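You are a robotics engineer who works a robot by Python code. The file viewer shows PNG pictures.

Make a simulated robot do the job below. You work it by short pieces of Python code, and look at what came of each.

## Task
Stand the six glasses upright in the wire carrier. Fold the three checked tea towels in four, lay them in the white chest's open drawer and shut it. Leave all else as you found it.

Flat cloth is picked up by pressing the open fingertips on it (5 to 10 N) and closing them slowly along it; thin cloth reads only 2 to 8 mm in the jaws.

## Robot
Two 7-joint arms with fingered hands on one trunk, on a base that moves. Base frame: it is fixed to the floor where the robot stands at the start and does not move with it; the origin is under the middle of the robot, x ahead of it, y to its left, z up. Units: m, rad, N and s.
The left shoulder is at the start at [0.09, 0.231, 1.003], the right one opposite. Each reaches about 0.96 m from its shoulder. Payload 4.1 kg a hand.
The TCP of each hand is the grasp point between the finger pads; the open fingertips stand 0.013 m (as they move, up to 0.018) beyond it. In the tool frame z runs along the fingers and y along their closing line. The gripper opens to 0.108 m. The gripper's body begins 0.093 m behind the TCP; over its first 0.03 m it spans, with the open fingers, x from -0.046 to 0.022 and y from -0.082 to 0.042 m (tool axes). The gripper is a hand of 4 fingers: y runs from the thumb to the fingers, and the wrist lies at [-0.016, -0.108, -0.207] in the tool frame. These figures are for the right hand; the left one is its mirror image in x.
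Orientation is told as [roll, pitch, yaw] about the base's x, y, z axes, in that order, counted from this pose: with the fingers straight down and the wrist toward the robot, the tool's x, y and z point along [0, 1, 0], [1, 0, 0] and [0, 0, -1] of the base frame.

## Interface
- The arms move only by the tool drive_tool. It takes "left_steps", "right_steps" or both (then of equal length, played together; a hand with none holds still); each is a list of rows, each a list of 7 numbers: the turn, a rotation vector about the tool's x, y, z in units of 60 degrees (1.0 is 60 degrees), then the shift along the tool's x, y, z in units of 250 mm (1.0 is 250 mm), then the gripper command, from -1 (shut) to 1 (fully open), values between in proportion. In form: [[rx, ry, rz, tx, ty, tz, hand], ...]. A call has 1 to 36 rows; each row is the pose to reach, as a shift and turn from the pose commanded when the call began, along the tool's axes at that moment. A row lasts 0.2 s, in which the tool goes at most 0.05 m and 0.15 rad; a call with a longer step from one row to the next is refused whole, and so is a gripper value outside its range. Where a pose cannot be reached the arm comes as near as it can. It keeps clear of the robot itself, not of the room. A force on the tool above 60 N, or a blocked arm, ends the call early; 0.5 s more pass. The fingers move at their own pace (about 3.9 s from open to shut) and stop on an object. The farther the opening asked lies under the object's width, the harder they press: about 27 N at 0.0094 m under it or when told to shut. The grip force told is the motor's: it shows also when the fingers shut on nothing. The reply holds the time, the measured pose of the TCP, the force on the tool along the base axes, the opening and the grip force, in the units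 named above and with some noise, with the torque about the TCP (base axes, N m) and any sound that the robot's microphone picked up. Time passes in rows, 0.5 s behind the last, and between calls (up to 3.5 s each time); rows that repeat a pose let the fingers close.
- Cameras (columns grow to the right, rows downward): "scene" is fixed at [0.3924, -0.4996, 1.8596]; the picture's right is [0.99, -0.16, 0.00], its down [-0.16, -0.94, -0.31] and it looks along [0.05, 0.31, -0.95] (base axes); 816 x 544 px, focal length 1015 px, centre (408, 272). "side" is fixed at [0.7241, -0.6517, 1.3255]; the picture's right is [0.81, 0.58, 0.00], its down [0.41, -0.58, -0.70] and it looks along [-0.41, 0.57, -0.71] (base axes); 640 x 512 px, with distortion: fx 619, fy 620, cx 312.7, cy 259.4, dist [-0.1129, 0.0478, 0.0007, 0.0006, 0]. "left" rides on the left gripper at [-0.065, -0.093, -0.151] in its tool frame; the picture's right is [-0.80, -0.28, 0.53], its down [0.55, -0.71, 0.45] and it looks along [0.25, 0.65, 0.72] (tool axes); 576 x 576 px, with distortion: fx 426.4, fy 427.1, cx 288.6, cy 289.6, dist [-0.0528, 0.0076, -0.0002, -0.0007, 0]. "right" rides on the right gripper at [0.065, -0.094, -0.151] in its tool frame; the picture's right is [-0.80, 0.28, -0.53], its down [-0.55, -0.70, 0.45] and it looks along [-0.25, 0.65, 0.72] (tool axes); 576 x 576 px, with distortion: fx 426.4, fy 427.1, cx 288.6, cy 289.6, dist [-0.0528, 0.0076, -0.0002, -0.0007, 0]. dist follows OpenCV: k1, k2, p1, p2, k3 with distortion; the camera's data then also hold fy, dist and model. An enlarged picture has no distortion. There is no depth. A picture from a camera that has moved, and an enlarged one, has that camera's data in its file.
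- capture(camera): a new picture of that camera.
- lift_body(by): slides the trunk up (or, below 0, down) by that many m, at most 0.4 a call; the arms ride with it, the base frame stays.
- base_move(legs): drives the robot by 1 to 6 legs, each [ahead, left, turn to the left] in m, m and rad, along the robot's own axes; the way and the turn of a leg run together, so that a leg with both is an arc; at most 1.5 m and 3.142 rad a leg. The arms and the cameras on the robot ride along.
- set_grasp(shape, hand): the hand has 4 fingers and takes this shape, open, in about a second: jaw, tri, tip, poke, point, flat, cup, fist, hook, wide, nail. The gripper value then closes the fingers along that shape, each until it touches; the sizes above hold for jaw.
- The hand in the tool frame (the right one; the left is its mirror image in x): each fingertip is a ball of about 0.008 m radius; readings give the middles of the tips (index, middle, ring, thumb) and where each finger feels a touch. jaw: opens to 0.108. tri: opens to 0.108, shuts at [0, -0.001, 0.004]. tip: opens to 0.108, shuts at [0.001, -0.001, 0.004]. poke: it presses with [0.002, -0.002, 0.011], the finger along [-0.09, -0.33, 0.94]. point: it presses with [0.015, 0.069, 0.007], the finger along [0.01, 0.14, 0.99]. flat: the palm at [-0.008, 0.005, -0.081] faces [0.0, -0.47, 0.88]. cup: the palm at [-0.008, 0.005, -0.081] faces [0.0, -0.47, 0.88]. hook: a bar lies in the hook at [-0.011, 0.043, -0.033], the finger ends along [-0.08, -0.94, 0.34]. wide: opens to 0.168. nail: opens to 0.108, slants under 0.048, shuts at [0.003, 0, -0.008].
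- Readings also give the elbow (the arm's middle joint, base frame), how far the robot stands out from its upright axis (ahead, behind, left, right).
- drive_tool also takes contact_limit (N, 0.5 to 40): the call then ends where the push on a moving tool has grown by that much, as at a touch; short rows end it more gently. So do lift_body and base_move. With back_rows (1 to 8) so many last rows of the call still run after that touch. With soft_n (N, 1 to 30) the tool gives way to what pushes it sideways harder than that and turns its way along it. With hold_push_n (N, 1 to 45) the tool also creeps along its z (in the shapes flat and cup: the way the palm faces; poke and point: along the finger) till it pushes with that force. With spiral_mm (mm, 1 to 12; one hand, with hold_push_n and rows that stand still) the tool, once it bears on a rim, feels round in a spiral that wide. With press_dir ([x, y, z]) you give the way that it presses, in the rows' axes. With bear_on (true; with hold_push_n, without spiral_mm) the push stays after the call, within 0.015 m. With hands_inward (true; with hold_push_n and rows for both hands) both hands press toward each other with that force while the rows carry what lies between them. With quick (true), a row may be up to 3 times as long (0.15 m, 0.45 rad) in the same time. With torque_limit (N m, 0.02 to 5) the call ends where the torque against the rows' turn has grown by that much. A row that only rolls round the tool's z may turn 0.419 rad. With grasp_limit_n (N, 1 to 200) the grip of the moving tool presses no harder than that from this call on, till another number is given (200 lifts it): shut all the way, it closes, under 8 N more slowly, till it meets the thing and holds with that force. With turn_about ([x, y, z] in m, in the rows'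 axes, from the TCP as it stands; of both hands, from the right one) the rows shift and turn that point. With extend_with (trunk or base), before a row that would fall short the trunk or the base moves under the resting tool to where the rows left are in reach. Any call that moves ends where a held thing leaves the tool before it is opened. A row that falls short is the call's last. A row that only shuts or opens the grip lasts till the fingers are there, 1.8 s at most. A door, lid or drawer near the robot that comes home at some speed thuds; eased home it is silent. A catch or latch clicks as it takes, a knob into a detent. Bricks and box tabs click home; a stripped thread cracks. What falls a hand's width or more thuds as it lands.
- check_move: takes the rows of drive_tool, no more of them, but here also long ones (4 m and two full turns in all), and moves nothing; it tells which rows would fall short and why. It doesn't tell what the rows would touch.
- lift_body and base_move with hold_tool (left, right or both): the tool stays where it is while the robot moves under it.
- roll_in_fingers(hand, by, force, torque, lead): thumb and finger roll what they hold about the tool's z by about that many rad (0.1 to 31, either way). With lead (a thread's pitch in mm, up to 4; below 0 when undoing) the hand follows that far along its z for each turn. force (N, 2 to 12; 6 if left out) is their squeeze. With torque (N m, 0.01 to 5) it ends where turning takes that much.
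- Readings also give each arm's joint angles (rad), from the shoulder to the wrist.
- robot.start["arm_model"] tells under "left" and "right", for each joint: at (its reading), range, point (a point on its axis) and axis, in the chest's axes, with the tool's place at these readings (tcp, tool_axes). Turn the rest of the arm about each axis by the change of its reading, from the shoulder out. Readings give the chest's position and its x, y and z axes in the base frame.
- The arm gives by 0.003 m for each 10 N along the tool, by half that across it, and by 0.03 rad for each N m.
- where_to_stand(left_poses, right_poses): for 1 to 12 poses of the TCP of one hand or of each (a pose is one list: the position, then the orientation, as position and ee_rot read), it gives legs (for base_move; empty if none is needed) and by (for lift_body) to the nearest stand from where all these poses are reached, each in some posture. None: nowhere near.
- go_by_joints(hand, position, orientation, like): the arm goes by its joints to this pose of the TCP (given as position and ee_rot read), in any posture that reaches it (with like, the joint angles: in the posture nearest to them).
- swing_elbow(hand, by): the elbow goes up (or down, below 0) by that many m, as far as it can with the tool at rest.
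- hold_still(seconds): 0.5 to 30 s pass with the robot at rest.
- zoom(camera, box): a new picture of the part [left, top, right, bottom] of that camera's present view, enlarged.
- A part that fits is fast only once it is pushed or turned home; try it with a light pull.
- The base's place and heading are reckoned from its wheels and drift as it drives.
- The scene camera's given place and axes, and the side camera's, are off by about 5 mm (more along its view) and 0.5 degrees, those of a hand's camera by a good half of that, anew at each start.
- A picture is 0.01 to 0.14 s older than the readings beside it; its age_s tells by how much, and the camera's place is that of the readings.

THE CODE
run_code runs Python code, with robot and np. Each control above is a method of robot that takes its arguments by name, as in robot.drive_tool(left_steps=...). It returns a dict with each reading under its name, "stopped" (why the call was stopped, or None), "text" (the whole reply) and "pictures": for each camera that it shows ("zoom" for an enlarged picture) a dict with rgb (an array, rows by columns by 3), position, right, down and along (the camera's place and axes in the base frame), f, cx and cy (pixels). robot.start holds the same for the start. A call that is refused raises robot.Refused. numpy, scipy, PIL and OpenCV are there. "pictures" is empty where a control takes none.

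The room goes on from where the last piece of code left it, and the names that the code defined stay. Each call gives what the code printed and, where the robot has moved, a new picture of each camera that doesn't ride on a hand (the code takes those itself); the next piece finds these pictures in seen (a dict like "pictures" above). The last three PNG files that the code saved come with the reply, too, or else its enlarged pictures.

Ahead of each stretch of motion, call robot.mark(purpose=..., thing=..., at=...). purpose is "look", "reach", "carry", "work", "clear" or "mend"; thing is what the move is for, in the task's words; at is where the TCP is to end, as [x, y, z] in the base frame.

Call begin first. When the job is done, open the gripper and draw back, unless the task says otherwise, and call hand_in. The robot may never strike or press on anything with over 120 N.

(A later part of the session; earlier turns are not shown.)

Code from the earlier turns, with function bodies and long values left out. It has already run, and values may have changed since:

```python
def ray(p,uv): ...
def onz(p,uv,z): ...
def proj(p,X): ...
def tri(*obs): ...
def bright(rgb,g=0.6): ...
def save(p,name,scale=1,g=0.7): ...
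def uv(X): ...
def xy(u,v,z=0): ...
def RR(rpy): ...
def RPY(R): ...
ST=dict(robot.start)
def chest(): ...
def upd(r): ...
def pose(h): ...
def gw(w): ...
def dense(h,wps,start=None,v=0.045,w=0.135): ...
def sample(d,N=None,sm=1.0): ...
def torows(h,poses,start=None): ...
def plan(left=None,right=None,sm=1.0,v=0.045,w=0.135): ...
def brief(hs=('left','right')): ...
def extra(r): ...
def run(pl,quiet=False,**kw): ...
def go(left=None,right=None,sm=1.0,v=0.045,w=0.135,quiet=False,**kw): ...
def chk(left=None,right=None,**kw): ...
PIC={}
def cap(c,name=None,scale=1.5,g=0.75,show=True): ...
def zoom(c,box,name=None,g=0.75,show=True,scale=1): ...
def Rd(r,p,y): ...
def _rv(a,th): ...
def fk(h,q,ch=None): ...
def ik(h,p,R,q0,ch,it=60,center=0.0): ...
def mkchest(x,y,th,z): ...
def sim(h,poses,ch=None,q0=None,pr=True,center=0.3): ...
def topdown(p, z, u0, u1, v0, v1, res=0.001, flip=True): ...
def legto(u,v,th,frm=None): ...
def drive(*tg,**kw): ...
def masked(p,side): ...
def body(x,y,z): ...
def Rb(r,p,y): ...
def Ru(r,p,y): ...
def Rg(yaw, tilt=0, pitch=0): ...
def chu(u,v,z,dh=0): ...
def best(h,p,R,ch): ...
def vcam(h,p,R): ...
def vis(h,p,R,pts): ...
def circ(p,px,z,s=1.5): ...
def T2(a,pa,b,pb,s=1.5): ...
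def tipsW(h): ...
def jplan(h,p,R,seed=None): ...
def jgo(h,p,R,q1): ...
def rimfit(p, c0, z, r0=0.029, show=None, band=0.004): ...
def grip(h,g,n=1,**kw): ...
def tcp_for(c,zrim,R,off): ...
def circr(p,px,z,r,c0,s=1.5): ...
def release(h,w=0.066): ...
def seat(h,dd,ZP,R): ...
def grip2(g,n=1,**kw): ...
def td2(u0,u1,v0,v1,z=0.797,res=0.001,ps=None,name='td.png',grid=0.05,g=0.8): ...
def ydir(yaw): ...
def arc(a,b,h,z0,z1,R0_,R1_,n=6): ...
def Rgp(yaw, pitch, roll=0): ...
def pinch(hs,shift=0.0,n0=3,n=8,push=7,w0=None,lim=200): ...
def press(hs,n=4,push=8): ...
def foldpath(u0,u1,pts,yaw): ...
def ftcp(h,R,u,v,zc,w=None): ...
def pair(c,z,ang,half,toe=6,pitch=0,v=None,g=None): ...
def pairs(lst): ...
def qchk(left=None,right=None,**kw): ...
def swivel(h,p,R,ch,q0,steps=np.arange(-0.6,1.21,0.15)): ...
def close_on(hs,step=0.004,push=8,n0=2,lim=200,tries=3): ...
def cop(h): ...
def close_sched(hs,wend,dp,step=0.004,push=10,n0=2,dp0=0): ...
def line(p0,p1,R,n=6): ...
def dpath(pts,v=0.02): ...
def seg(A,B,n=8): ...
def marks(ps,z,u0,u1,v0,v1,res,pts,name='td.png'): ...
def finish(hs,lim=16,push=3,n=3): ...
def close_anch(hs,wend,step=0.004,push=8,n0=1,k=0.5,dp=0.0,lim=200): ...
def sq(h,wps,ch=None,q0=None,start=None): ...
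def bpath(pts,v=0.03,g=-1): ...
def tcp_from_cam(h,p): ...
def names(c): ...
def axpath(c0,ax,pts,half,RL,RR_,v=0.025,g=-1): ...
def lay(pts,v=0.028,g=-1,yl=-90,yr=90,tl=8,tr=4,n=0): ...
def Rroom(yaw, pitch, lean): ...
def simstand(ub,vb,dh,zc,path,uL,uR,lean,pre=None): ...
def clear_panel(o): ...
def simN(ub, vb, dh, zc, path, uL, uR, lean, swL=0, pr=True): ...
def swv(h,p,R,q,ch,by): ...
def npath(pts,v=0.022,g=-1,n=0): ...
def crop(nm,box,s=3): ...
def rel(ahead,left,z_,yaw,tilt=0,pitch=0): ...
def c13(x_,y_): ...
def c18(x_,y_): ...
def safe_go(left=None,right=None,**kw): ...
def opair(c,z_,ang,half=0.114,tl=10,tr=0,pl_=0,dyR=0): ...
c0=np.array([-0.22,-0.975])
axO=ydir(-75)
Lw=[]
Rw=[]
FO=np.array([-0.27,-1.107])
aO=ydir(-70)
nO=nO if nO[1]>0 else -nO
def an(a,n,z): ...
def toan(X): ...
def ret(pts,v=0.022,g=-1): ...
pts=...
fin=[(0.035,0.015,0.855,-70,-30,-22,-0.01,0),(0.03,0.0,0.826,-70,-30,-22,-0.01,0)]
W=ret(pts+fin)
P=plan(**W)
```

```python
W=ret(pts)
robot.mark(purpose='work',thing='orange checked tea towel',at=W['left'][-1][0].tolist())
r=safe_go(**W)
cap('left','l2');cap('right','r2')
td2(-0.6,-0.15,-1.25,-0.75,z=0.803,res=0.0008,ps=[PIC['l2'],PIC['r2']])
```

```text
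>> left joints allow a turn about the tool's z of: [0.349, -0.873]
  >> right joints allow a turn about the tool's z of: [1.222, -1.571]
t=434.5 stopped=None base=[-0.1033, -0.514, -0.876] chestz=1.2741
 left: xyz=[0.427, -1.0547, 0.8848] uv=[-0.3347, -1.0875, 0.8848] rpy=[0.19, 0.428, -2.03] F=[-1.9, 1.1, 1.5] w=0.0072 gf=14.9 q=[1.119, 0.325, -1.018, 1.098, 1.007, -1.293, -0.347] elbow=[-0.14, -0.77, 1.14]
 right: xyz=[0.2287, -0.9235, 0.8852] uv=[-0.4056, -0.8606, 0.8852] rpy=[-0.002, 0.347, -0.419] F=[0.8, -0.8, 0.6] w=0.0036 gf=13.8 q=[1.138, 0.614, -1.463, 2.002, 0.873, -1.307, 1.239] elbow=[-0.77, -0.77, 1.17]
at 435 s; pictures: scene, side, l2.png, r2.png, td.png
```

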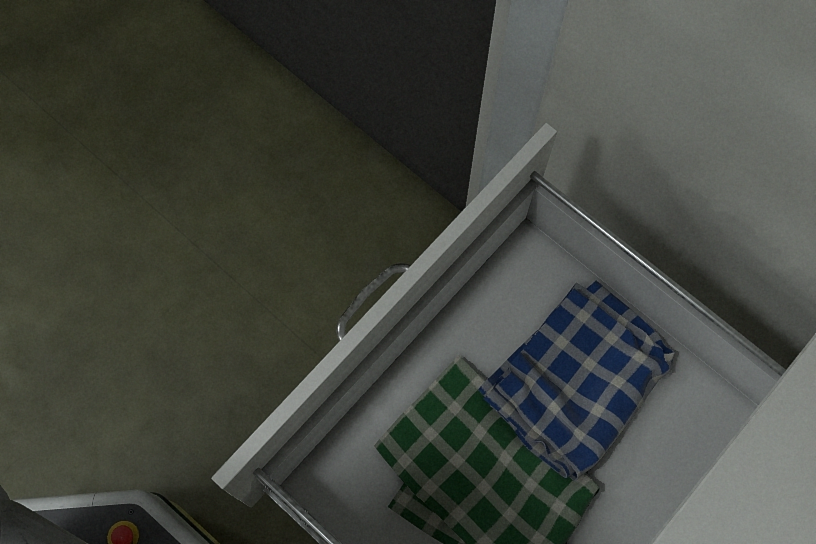

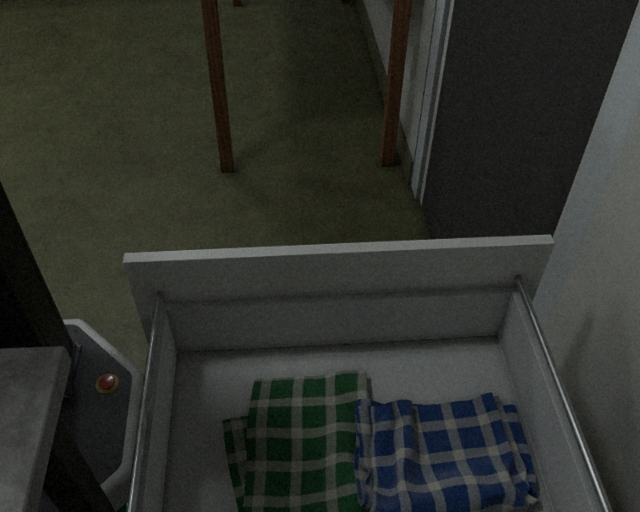

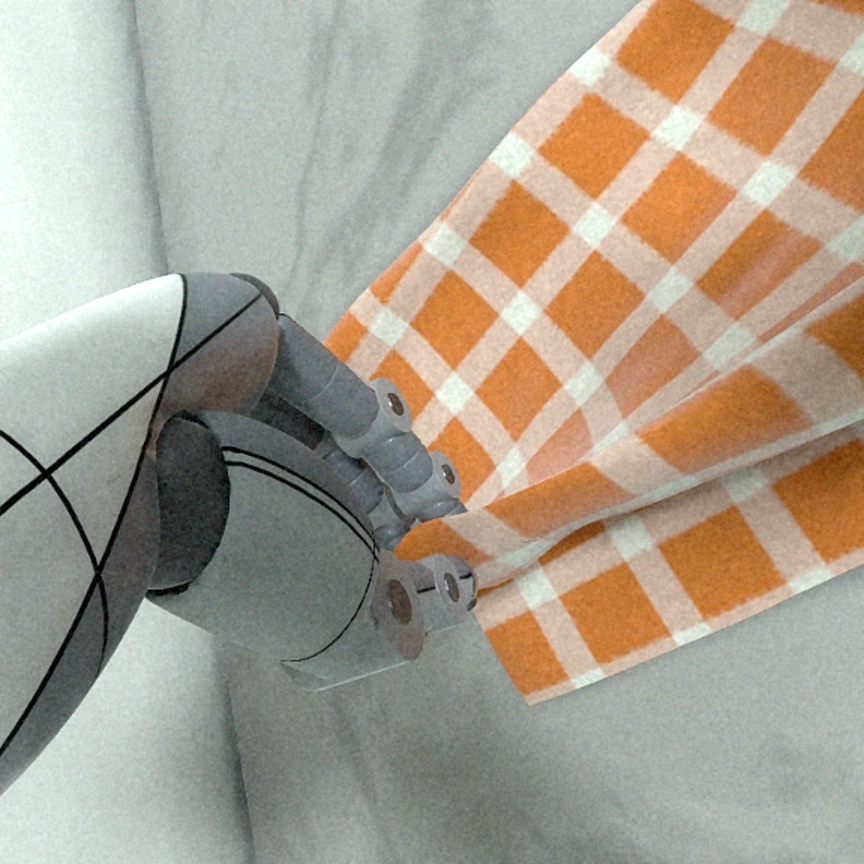

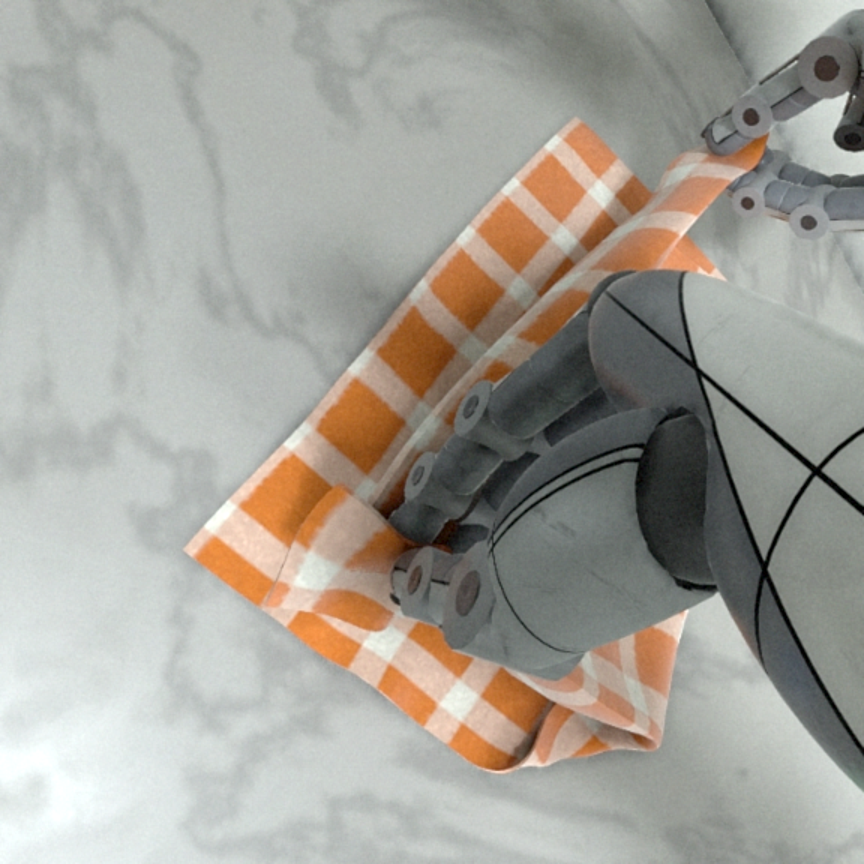

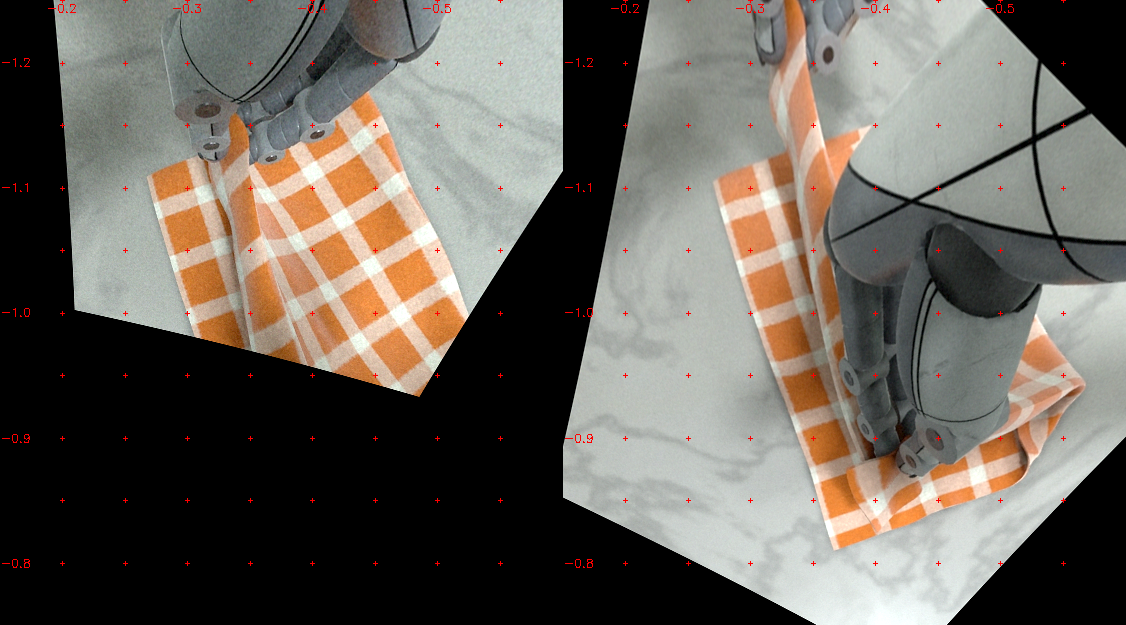

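```python
zoom('right',(280,370,490,560),'za');zoom('right',(110,290,330,480),'zb')
print(toan(np.array(PIC['r2']['position'])),toan(np.array(PIC['l2']['position'])))
for px in [(185,552),(500,770),(550,705),(655,748),(687,610),(520,680),(265,607),(338,487)]:
    print(px,[toan(onz(PIC['r2'],np.array(px)/1.5,z_)).round(3).tolist() for z_ in (0.803,0.82,0.85,0.88)])
for px in [(530,705),(325,345),(470,180),(640,0)]:
    print('L',px,[toan(onz(PIC['l2'],np.array(px)/1.5,z_)).round(3).tolist() for z_ in (0.803,0.82)])
```

```text
[-0.0175  0.3228  1.0602] [0.0338 0.1347 1.048 ]
(185, 552) [[-0.01, 0.312, 0.803], [-0.01, 0.313, 0.82], [-0.011, 0.314, 0.85], [-0.012, 0.315, 0.88]]
(500, 770) [[0.152, 0.308, 0.803], [0.14, 0.309, 0.82], [0.121, 0.311, 0.85], [0.101, 0.312, 0.88]]
(550, 705) [[0.158, 0.273, 0.803], [0.147, 0.276, 0.82], [0.126, 0.282, 0.85], [0.106, 0.288, 0.88]]
(655, 748) [[0.222, 0.258, 0.803], [0.206, 0.262, 0.82], [0.178, 0.27, 0.85], [0.15, 0.277, 0.88]]
(687, 610) [[0.205, 0.19, 0.803], [0.191, 0.199, 0.82], [0.165, 0.215, 0.85], [0.139, 0.23, 0.88]]
(520, 680) [[0.139, 0.272, 0.803], [0.128, 0.275, 0.82], [0.11, 0.281, 0.85], [0.092, 0.287, 0.88]]
(265, 607) [[0.027, 0.311, 0.803], [0.024, 0.312, 0.82], [0.019, 0.313, 0.85], [0.014, 0.314, 0.88]]
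(338, 487) [[0.021, 0.256, 0.803], [0.019, 0.261, 0.82], [0.014, 0.268, 0.85], [0.01, 0.276, 0.88]]
L (530, 705) [[-0.002, -0.002, 0.803], [0.0, 0.007, 0.82]]
L (325, 345) [[0.185, -0.005, 0.803], [0.175, 0.004, 0.82]]
L (470, 180) [[0.196, 0.097, 0.803], [0.185, 0.1, 0.82]]
L (640, 0) [[0.202, 0.189, 0.803], [0.191, 0.186, 0.82]]
at 435 s; pictures: za.png, zb.png
```

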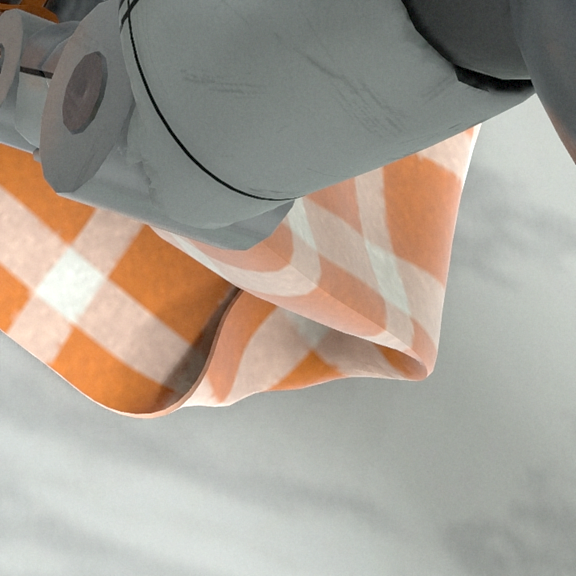

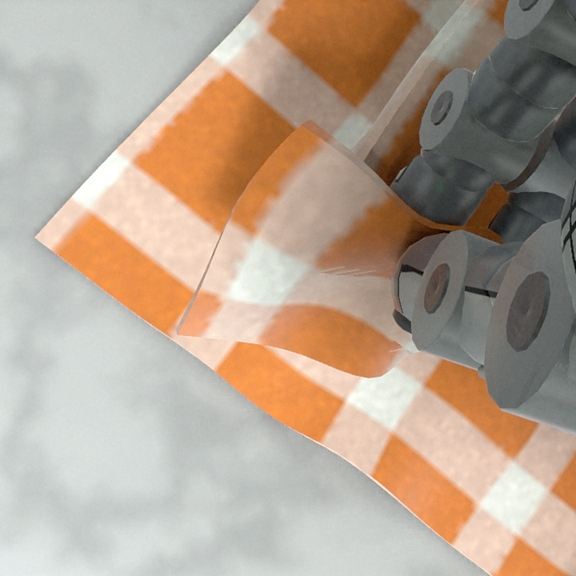

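```python
print({k:v for k,v in ST.items() if 'stand' in k or 'out' in k})
def chain(h,wps,ch=None,q0=None,start=None):
    o=sim(h,sample(dense(h,wps,start=start),None,0.01),ch=ch,q0=q0,center=0,pr=False)
    return o
def rep(o): return 'err %.3f mg %.2f'%(max(x[1] for x in o),min(x[2] for x in o))
def scenario(phi,um,vm,zc,dv=0):
    b=uv([*ST['robot x, y, heading'][:2],0]);ch=chu(b[0],b[1]+dv,zc,0)
    ang=-90+phi;ax=ydir(ang);nn=np.array([ax[1],-ax[0]]);nn=nn if nn[1]>0 else -nn
    M=np.array([um,vm]);E=M-0.233*ax
    def pt(a,n,z): return xy(*(E+a*ax+(n-0.156)*nn),z)
    res=[]
    for h in ('left','right'):
        n_=0.018 if h=='left' else 0.258
        R_=lambda p=0: Rg(ang,12,p) if h=='left' else Rg(ang+100,0,0)
        w=[(pt(0.0,n_,1.24),R_()),(pt(0.2,n_,1.06),R_()),(pt(0.42,n_,0.86),R_())]
        o=chain(h,w,ch);s=h+' flat '+rep(o)
        n2=0.026 if h=='left' else 0.286
        R2=lambda p=0: Rg(ang,10,p) if h=='left' else Rg(ang+180,6,-p)
        w2=[(pt(0.3,n2,0.9),Rg(ang,10,0) if h=='left' else Rg(ang+150,3,0)),(pt(0.233,n2,0.8135),R2())]
        o2=chain(h,w2,ch,o[-1][0],w[-1]+(-1,));s+=' | pinch '+rep(o2)
        for sg in (1,-1):
            w3=[(pt(0.233-sg*0.1,n2,1.07),R2()),(pt(0.233,n2,0.95),R2(-sg*8)),(pt(0.233+sg*0.14,n2,0.82),R2(-sg*15))]
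            o3=chain(h,w3,ch,o2[-1][0],w2[-1]+(-1,));s+=' | lay%+d '%sg+rep(o3)
        res.append(s)
    print(phi,um,vm,zc);print('   '+'\n   '.join(res))
for phi in (0,10):
    for um,vm in ((-0.38,-0.96),(-0.38,-0.98)):
        for zc in (1.274,1.2):
            scenario(phi,um,vm,zc)
```

```text
{'stands out': [0.81, 0.29, 0.34, 0.43], "left joints allow a turn about the tool's z of": [0.349, -0.873], "right joints allow a turn about the tool's z of": [1.222, -1.571], 'right hand out of reach, approached as far as the arm can': 'row 8 (row 8: the arm is stretched; short by 0.009 m and 0.0 rad)', 'left hand out of reach, approached as far as the arm can': 'row 11 (row 11: the arm is stretched; short by 0.007 m and 0.052 rad)'}
0 -0.38 -0.96 1.274
   left flat err 0.027 mg 0.35 | pinch err 0.000 mg 0.36 | lay+1 err 0.026 mg 0.29 | lay-1 err 0.000 mg 0.52
   right flat err 0.000 mg 0.21 | pinch err 0.000 mg 0.31 | lay+1 err 0.000 mg 0.14 | lay-1 err 0.021 mg 0.00
0 -0.38 -0.96 1.2
   left flat err 0.000 mg 0.25 | pinch err 0.000 mg 0.48 | lay+1 err 0.002 mg 0.30 | lay-1 err 0.000 mg 0.65
   right flat err 0.000 mg 0.12 | pinch err 0.000 mg 0.16 | lay+1 err 0.000 mg 0.40 | lay-1 err 0.000 mg 0.36
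0 -0.38 -0.98 1.274
   left flat err 0.050 mg 0.35 | pinch err 0.026 mg 0.33 | lay+1 err 0.055 mg 0.36 | lay-1 err 0.016 mg 0.50
   right flat err 0.000 mg 0.26 | pinch err 0.000 mg 0.23 | lay+1 err 0.000 mg 0.05 | lay-1 err 0.017 mg 0.00
0 -0.38 -0.98 1.2
   left flat err 0.022 mg 0.25 | pinch err 0.000 mg 0.37 | lay+1 err 0.024 mg 0.33 | lay-1 err 0.000 mg 0.68
   right flat err 0.000 mg 0.18 | pinch err 0.000 mg 0.22 | lay+1 err 0.000 mg 0.47 | lay-1 err 0.000 mg 0.43
10 -0.38 -0.96 1.274
   left flat err 0.033 mg 0.40 | pinch err 0.000 mg 0.43 | lay+1 err 0.037 mg 0.34 | lay-1 err 0.000 mg 0.85
   right flat err 0.000 mg 0.21 | pinch err 0.001 mg 0.00 | lay+1 err 0.002 mg 0.00 | lay-1 err 0.012 mg 0.00
10 -0.38 -0.96 1.2
   left flat err 0.001 mg 0.31 | pinch err 0.000 mg 0.52 | lay+1 err 0.009 mg 0.23 | lay-1 err 0.000 mg 0.70
   right flat err 0.000 mg 0.15 | pinch err 0.000 mg 0.25 | lay+1 err 0.000 mg 0.48 | lay-1 err 0.000 mg 0.48
10 -0.38 -0.98 1.274
   left flat err 0.059 mg 0.15 | pinch err 1.435 mg 0.00 | lay+1 err 1.424 mg 0.00 | lay-1 err 1.591 mg 0.00
   right flat err 0.000 mg 0.27 | pinch err 0.000 mg 0.38 | lay+1 err 0.000 mg 0.56 | lay-1 err 0.000 mg 0.57
10 -0.38 -0.98 1.2
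   left flat err 0.028 mg 0.31 | pinch err 0.000 mg 0.45 | lay+1 err 0.031 mg 0.37 | lay-1 err 0.000 mg 0.81
   right flat err 0.000 mg 0.21 | pinch err 0.000 mg 0.31 | lay+1 err 0.000 mg 0.56 | lay-1 err 0.000 mg 0.55
at 435 s; pictures: none, as the robot has not moved
```

```python
ang=-85;ax=ydir(ang);nn=np.array([ax[1],-ax[0]]);nn=nn if nn[1]>0 else -nn
Mo=np.array([-0.395,-0.955]);Eo=Mo-0.233*ax
def pt(a,n,z): return xy(*(Eo+a*ax+(n-0.156)*nn),z)
print(uv(pt(0,0,0)),uv(pt(0.42,0.018,0)))
Lw=[(an(0.075,0.025,0.97),Rg(-73,10,-15),-1,0.035),(an(0.05,0.02,1.15),Rg(-79,11,-5),-1,0.035),(pt(-0.015,0.018,1.30),Rg(ang,12,0),-1,0.03)]
Rw=[(an(0.055,0.264,0.97),Rg(24,0,-12),-1,0.035),(an(0.005,0.256,1.15),Rg(20,0,-4),-1,0.035),(pt(-0.015,0.258,1.30),Rg(ang+100,0,0),-1,0.03)]
for a,b in zip(Lw,Rw): print(np.linalg.norm(a[0]-b[0]))
P=plan(Lw,Rw)
O={h:sim(h,P[h],center=0) for h in P}
b=uv([*ST['robot x, y, heading'][:2],0]);ch=chu(b[0],b[1],1.194,0)
for h,n_,R_ in (('left',0.018,Rg(ang,13,0)),('right',0.258,Rg(ang+100,0,0))):
    w=[(pt(0.04,n_,1.19),R_),(pt(0.22,n_,1.04),R_),(pt(0.42,n_,0.86),R_)]
    st=(pt(-0.015,n_,1.22),R_,-1)
    print(h,rep(chain(h,w,ch,O[h][-1][0],st)))
print(qchk(left=Lw,right=Rw))
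```

```text
[-0.1493 -1.0901  0.    ] [-0.5693 -1.1088  0.    ]
0.23983536019528034
0.2402519510846896
0.2399999999999998
left maxerr 0.0000 minmargin 0.29 endmargin 0.29 q [ 1.38  0.87 -0.46  1.25  1.69 -1.72 -0.84] elbow uv [ 0.03 -0.75  1.31] max u elbow 0.03
right maxerr 0.0000 minmargin 0.27 endmargin 0.28 q [ 1.93  0.22 -1.07  1.72  1.26 -1.73  1.62] elbow uv [-0.53 -0.78  1.42] max u elbow -0.53
left err 0.000 mg 0.33
right err 0.000 mg 0.10
(True, '')
at 435 s; pictures: scene, side
```

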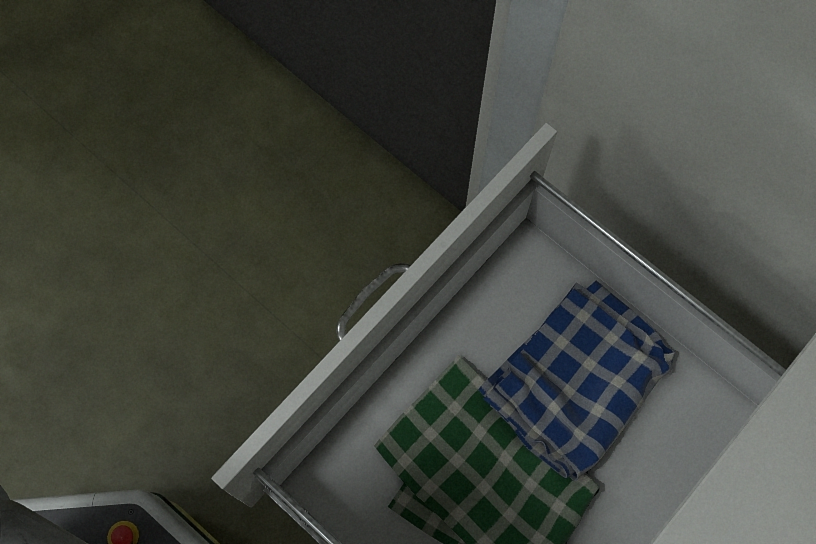

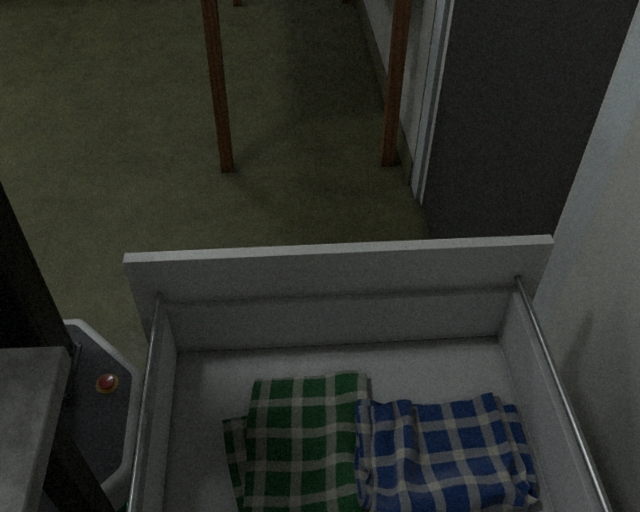

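```python
Lw[-1]=(pt(0.0,0.018,1.305),)+Lw[-1][1:];Rw[-1]=(pt(0.0,0.258,1.305),)+Rw[-1][1:]
robot.mark(purpose='mend',thing='orange checked tea towel',at=Lw[-1][0].tolist())
r=safe_go(left=Lw,right=Rw)
if r is not None and not ST['stopped']:
    robot.mark(purpose='mend',thing='orange checked tea towel',at=pt(0,0.018,1.225).tolist())
    r=upd(robot.lift_body(by=-0.08));extra(r);brief()
cap('left','l3');cap('right','r3')
```

```text
>> left joints allow a turn about the tool's z of: [0.698, -1.222]
  >> right joints allow a turn about the tool's z of: [0.873, -2.618]
t=439.5 stopped=None base=[-0.1033, -0.514, -0.876] chestz=1.273
 left: xyz=[0.5605, -0.9248, 1.3055] uv=[-0.1491, -1.0711, 1.3055] rpy=[0.215, -0.002, -2.367] F=[0.3, -0.5, -0.9] w=0.0072 gf=14.9 q=[1.395, 0.86, -0.456, 1.272, 1.686, -1.712, -0.801] elbow=[0.03, -0.75, 1.32]
 right: xyz=[0.3926, -0.7558, 1.3052] uv=[-0.1727, -0.834, 1.3052] rpy=[0.002, 0.005, -0.619] F=[-0.5, 1.0, -1.5] w=0.0036 gf=14.1 q=[1.925, 0.262, -1.056, 1.766, 1.279, -1.737, 1.613] elbow=[-0.55, -0.78, 1.43]
t=441.3 stopped=None base=[-0.1033, -0.514, -0.876] chestz=1.1938
 left: xyz=[0.5597, -0.9241, 1.2261] uv=[-0.1493, -1.07, 1.2261] rpy=[0.211, -0.002, -2.368] F=[0.2, -1.0, -0.4] w=0.0072 gf=15.2 q=[1.395, 0.864, -0.461, 1.272, 1.691, -1.71, -0.801] elbow=[0.03, -0.75, 1.24]
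 right: xyz=[0.392, -0.7554, 1.2258] uv=[-0.1729, -0.8333, 1.2258] rpy=[0.002, 0.005, -0.621] F=[-0.5, 0.1, -0.3] w=0.0036 gf=14.1 q=[1.93, 0.267, -1.063, 1.766, 1.285, -1.73, 1.616] elbow=[-0.55, -0.78, 1.35]
at 443 s; pictures: scene, side, l3.png, r3.png
```

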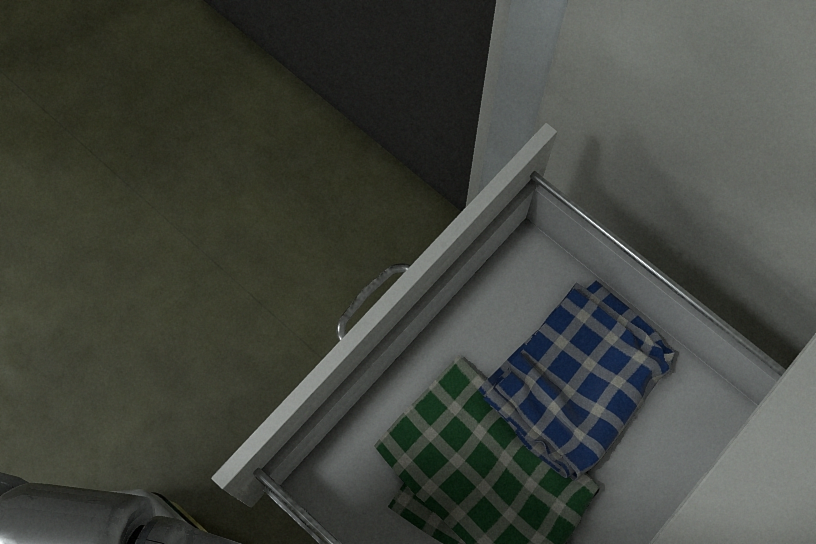

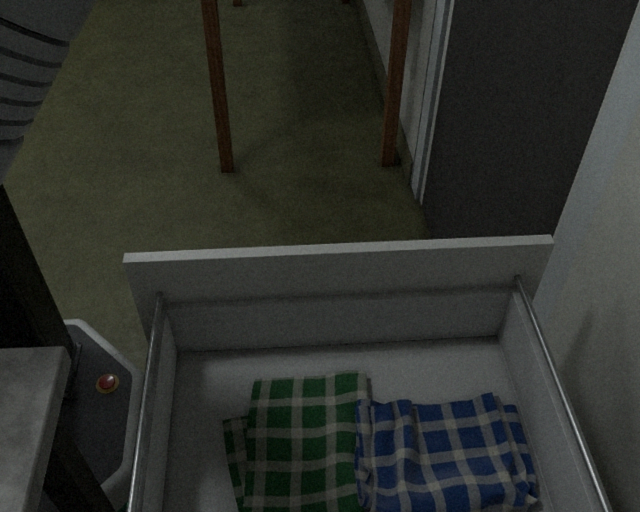

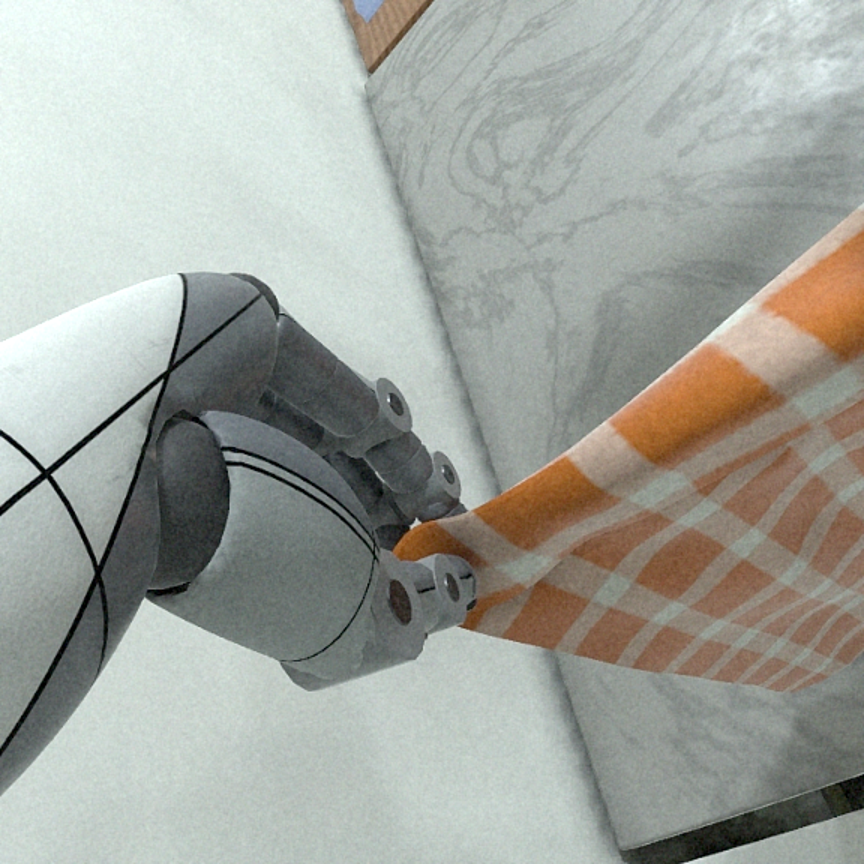

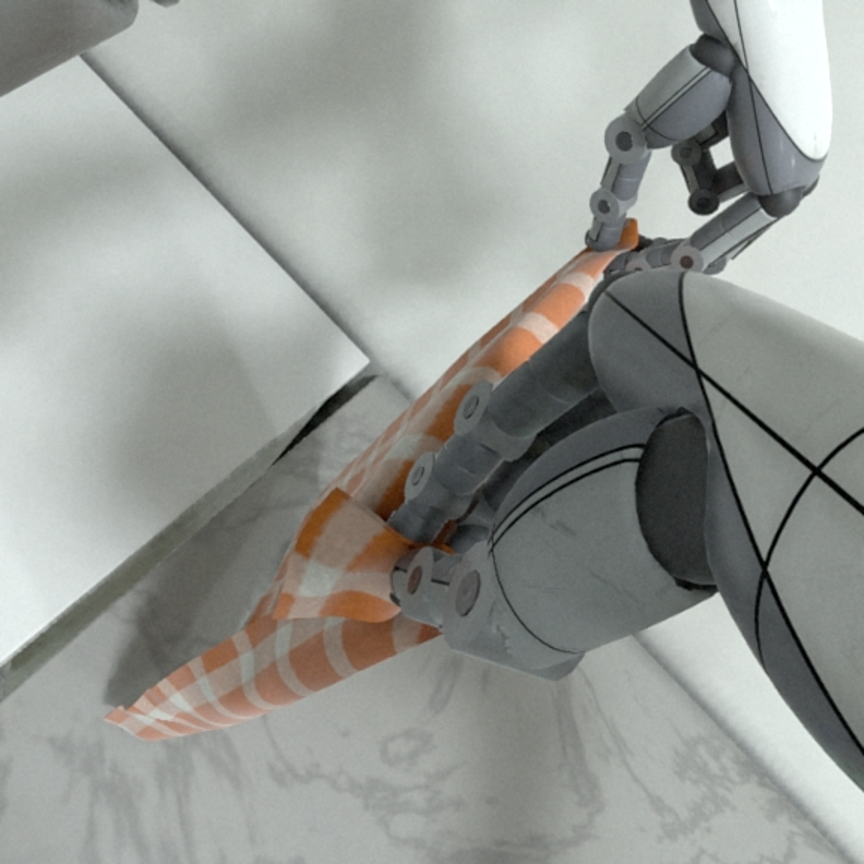

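```python
pp=[(0.05,1.195),(0.14,1.125),(0.28,1.0),(0.415,0.865)]
Lw=[(pt(a,0.018,z_),Rg(ang,13,0),-1,0.028) for a,z_ in pp]
Rw=[(pt(a,0.258,z_),Rg(ang+100+k*4,0,0),-1,0.028) for k,(a,z_) in enumerate(pp)]
robot.mark(purpose='mend',thing='orange checked tea towel',at=Lw[-1][0].tolist())
r=safe_go(left=Lw,right=Rw)
cap('left','l4');cap('right','r4')
td2(-0.7,-0.1,-1.25,-0.7,z=0.803,res=0.001,ps=[PIC['l4'],PIC['r4']])
```

```text
>> left joints allow a turn about the tool's z of: [0.0, -1.222]
  >> right joints allow a turn about the tool's z of: [1.745, -0.698]
t=447.5 stopped=None base=[-0.1033, -0.514, -0.876] chestz=1.1947
 left: xyz=[0.2621, -1.2174, 0.8629] uv=[-0.5653, -1.1096, 0.8629] rpy=[0.229, 0.002, -2.368] F=[-0.5, 1.7, -0.3] w=0.0072 gf=14.5 q=[1.293, -0.01, -0.843, 0.705, 1.234, -0.977, -0.815] elbow=[-0.28, -0.77, 1.09]
 right: xyz=[0.0937, -1.0445, 0.8635] uv=[-0.5867, -0.8692, 0.8635] rpy=[0.002, -0.002, -0.426] F=[0.2, -1.4, 0.8] w=0.0026 gf=14.4 q=[0.881, 1.194, -1.347, 2.337, 0.487, -0.993, 1.176] elbow=[-0.95, -0.63, 1.13]
at 448 s; pictures: scene, side, l4.png, r4.png, td.png
```

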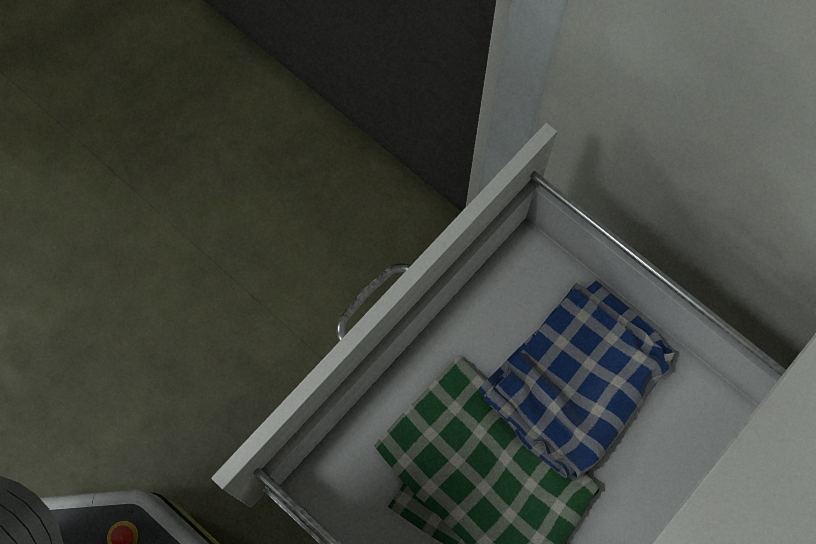

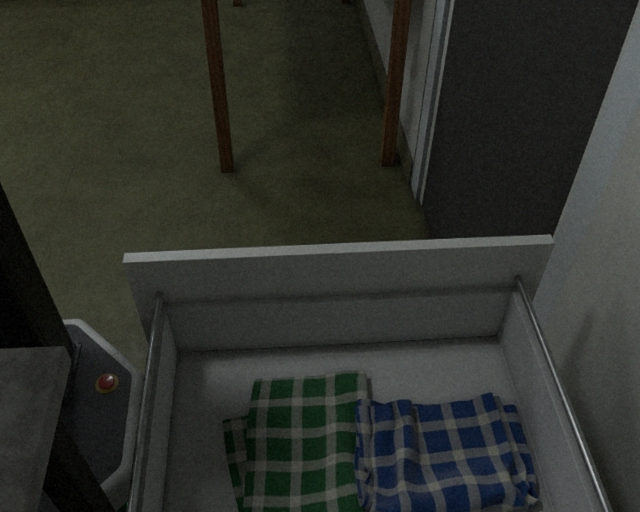

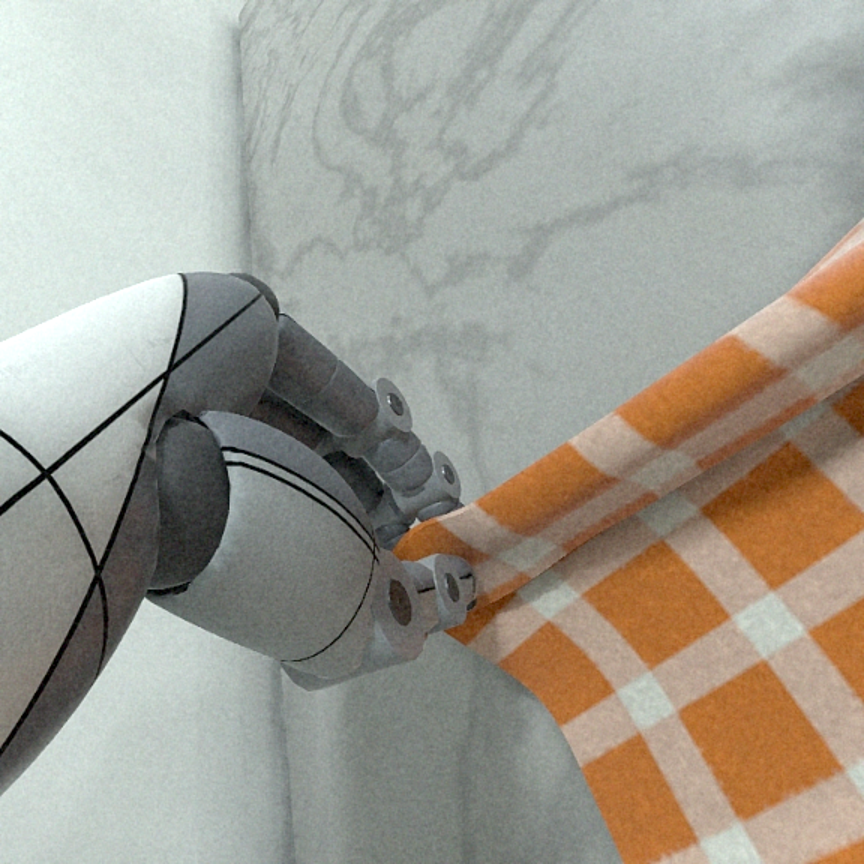

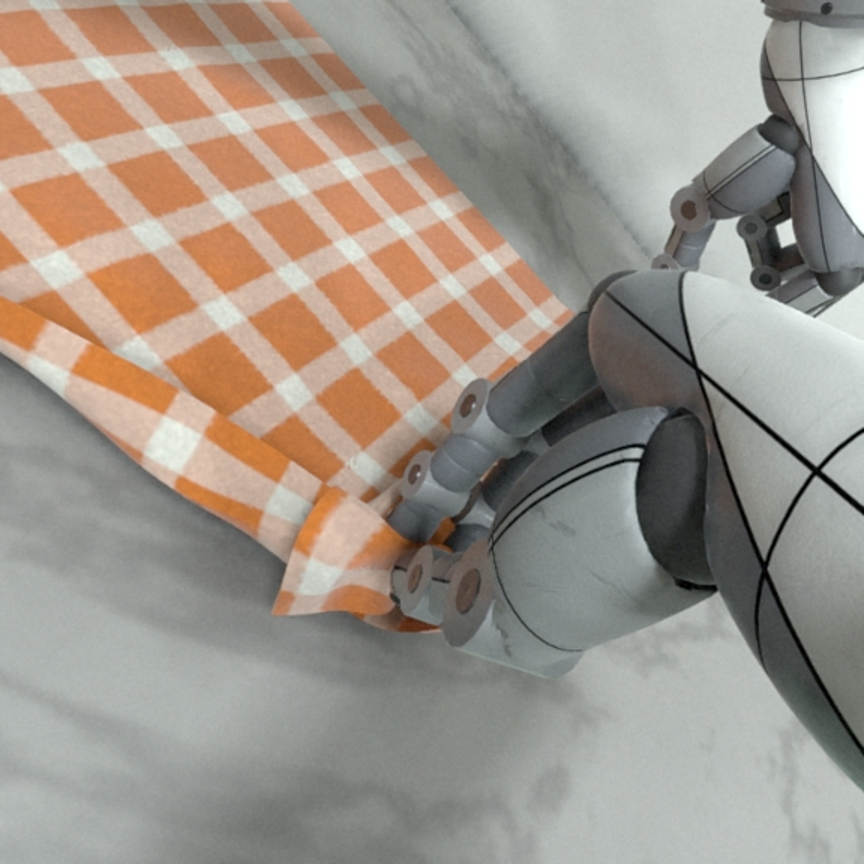

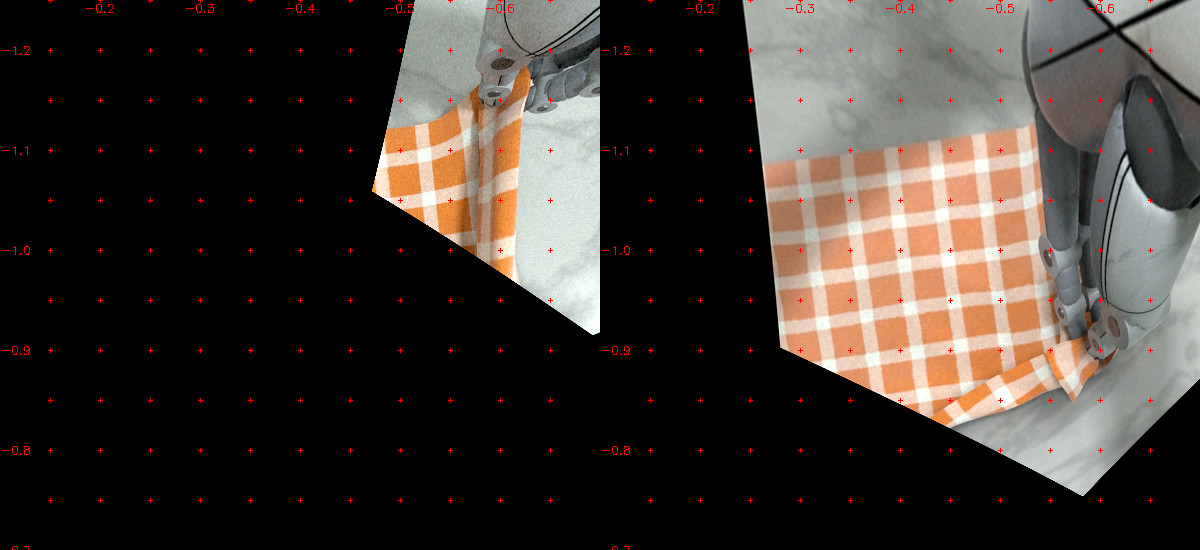

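```python
g1=gw(0.03);g2=gw(0.046)
Lw=[(pt(0.425,0.02,0.85),Rg(ang,14,-8),-1,0.02,3),(pt(0.44,0.022,0.848),Rg(ang,15,-10),g1,0.02,5),(pt(0.445,0.022,0.856),Rg(ang,15,-10),g2,0.02,3)]
Rw=[(pt(0.425,0.262,0.85),Rg(ang+108,0,-20),-1,0.02,3),(pt(0.44,0.272,0.848),Rg(ang+108,0,-25),g1,0.02,5),(pt(0.45,0.28,0.856),Rg(ang+108,0,-25),g2,0.02,3)]
P=plan(Lw,Rw)
O={h:sim(h,P[h],center=0) for h in P}
print(qchk(left=Lw,right=Rw))
```

```text
left maxerr 0.0163 minmargin 0.25 endmargin 0.26 q [ 1.48 -0.14 -1.3   0.44  1.57 -0.88 -0.75] elbow uv [-0.34 -0.76  1.14] max u elbow -0.29
right maxerr 0.0000 minmargin 0.20 endmargin 0.30 q [ 1.12  1.16 -1.42  2.22  1.11 -1.18  0.99] elbow uv [-0.93 -0.68  1.18] max u elbow -0.92
(False, 'left hand would fall short: row 4, 5, 6, 7, 8, 9, 10, 11, 12 (row 4: the arm is stretched; short by 0.004 m and 0.035 rad; the last pose is in reach with the trunk moved ')
at 448 s; pictures: scene, side
```

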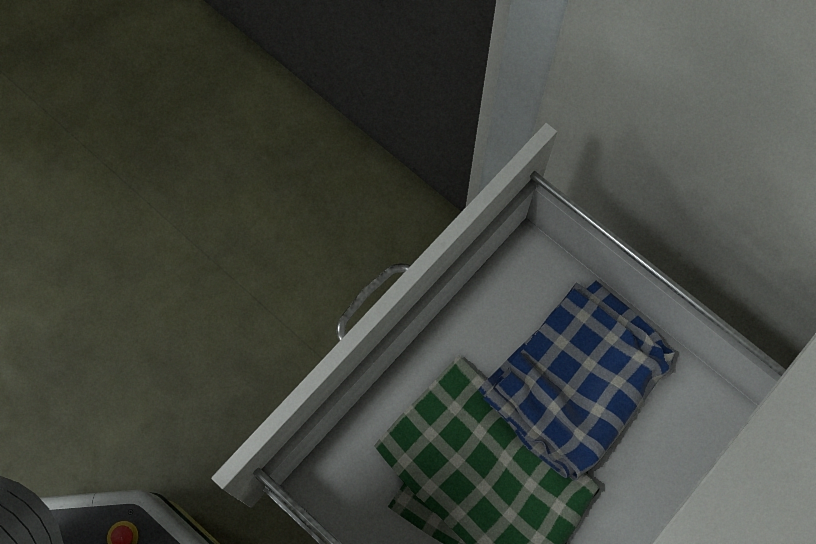

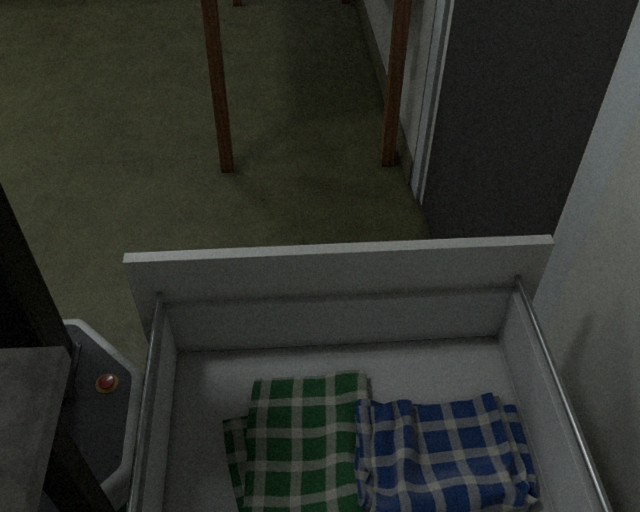

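```python
Lw=[(pt(0.425,0.02,0.85),Rg(ang,14,3),-1,0.02,3),(pt(0.442,0.022,0.848),Rg(ang,15,7),g1,0.02,5),(pt(0.448,0.022,0.858),Rg(ang,15,8),g2,0.02,4),(pt(0.44,0.022,0.90),Rg(ang,14,6),g2,0.02,3),(pt(0.36,0.026,0.93),Rg(ang,12,2),g2,0.03,4)]
Rw=[(pt(0.425,0.262,0.85),Rg(ang+108,0,-20),-1,0.02,3),(pt(0.442,0.272,0.848),Rg(ang+108,0,-25),g1,0.02,5),(pt(0.452,0.28,0.858),Rg(ang+108,0,-25),g2,0.02,4),(pt(0.445,0.284,0.90),Rg(ang+115,0,-17),g2,0.02,3),(pt(0.36,0.286,0.93),Rg(ang+138,2,-5),g2,0.03,4)]
P=plan(Lw,Rw)
O={h:sim(h,P[h],center=0) for h in P}
robot.mark(purpose='clear',thing='orange checked tea towel',at=Lw[-1][0].tolist())
r=safe_go(left=Lw,right=Rw)
cap('left','l5');cap('right','r5')
td2(-0.7,-0.1,-1.25,-0.7,z=0.803,res=0.001,ps=[PIC['l5'],PIC['r5']])
```

```text
left maxerr 0.0000 minmargin 0.35 endmargin 0.60 q [ 1.22  0.2  -0.8   1.1   1.23 -1.13 -0.66] elbow uv [-0.19 -0.79  1.09] max u elbow -0.19
right maxerr 0.0000 minmargin 0.12 endmargin 0.12 q [ 1.14  1.19 -1.34  2.4   1.03 -0.91  0.68] elbow uv [-0.93 -0.67  1.19] max u elbow -0.92
  >> left joints allow a turn about the tool's z of: [0.349, -1.396]
  >> right joints allow a turn about the tool's z of: [2.094, -2.269]
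t=453.3 stopped=None base=[-0.1033, -0.514, -0.876] chestz=1.1982
 left: xyz=[0.2976, -1.1705, 0.93] uv=[-0.5081, -1.0956, 0.93] rpy=[0.208, -0.032, -2.382] F=[0.3, -0.3, 0.3] w=0.0432 gf=0.0 q=[1.257, 0.26, -0.913, 1.127, 1.328, -1.058, -0.628] elbow=[-0.18, -0.79, 1.11]
 right: xyz=[0.1162, -0.9844, 0.9301] uv=[-0.5313, -0.8368, 0.9301] rpy=[0.038, 0.086, 0.045] F=[-2.1, -0.6, 0.1] w=0.0449 gf=0.1 q=[1.138, 1.187, -1.342, 2.4, 1.012, -0.911, 0.689] elbow=[-0.93, -0.67, 1.19]
at 453 s; pictures: scene, side, l5.png, r5.png, td.png
```

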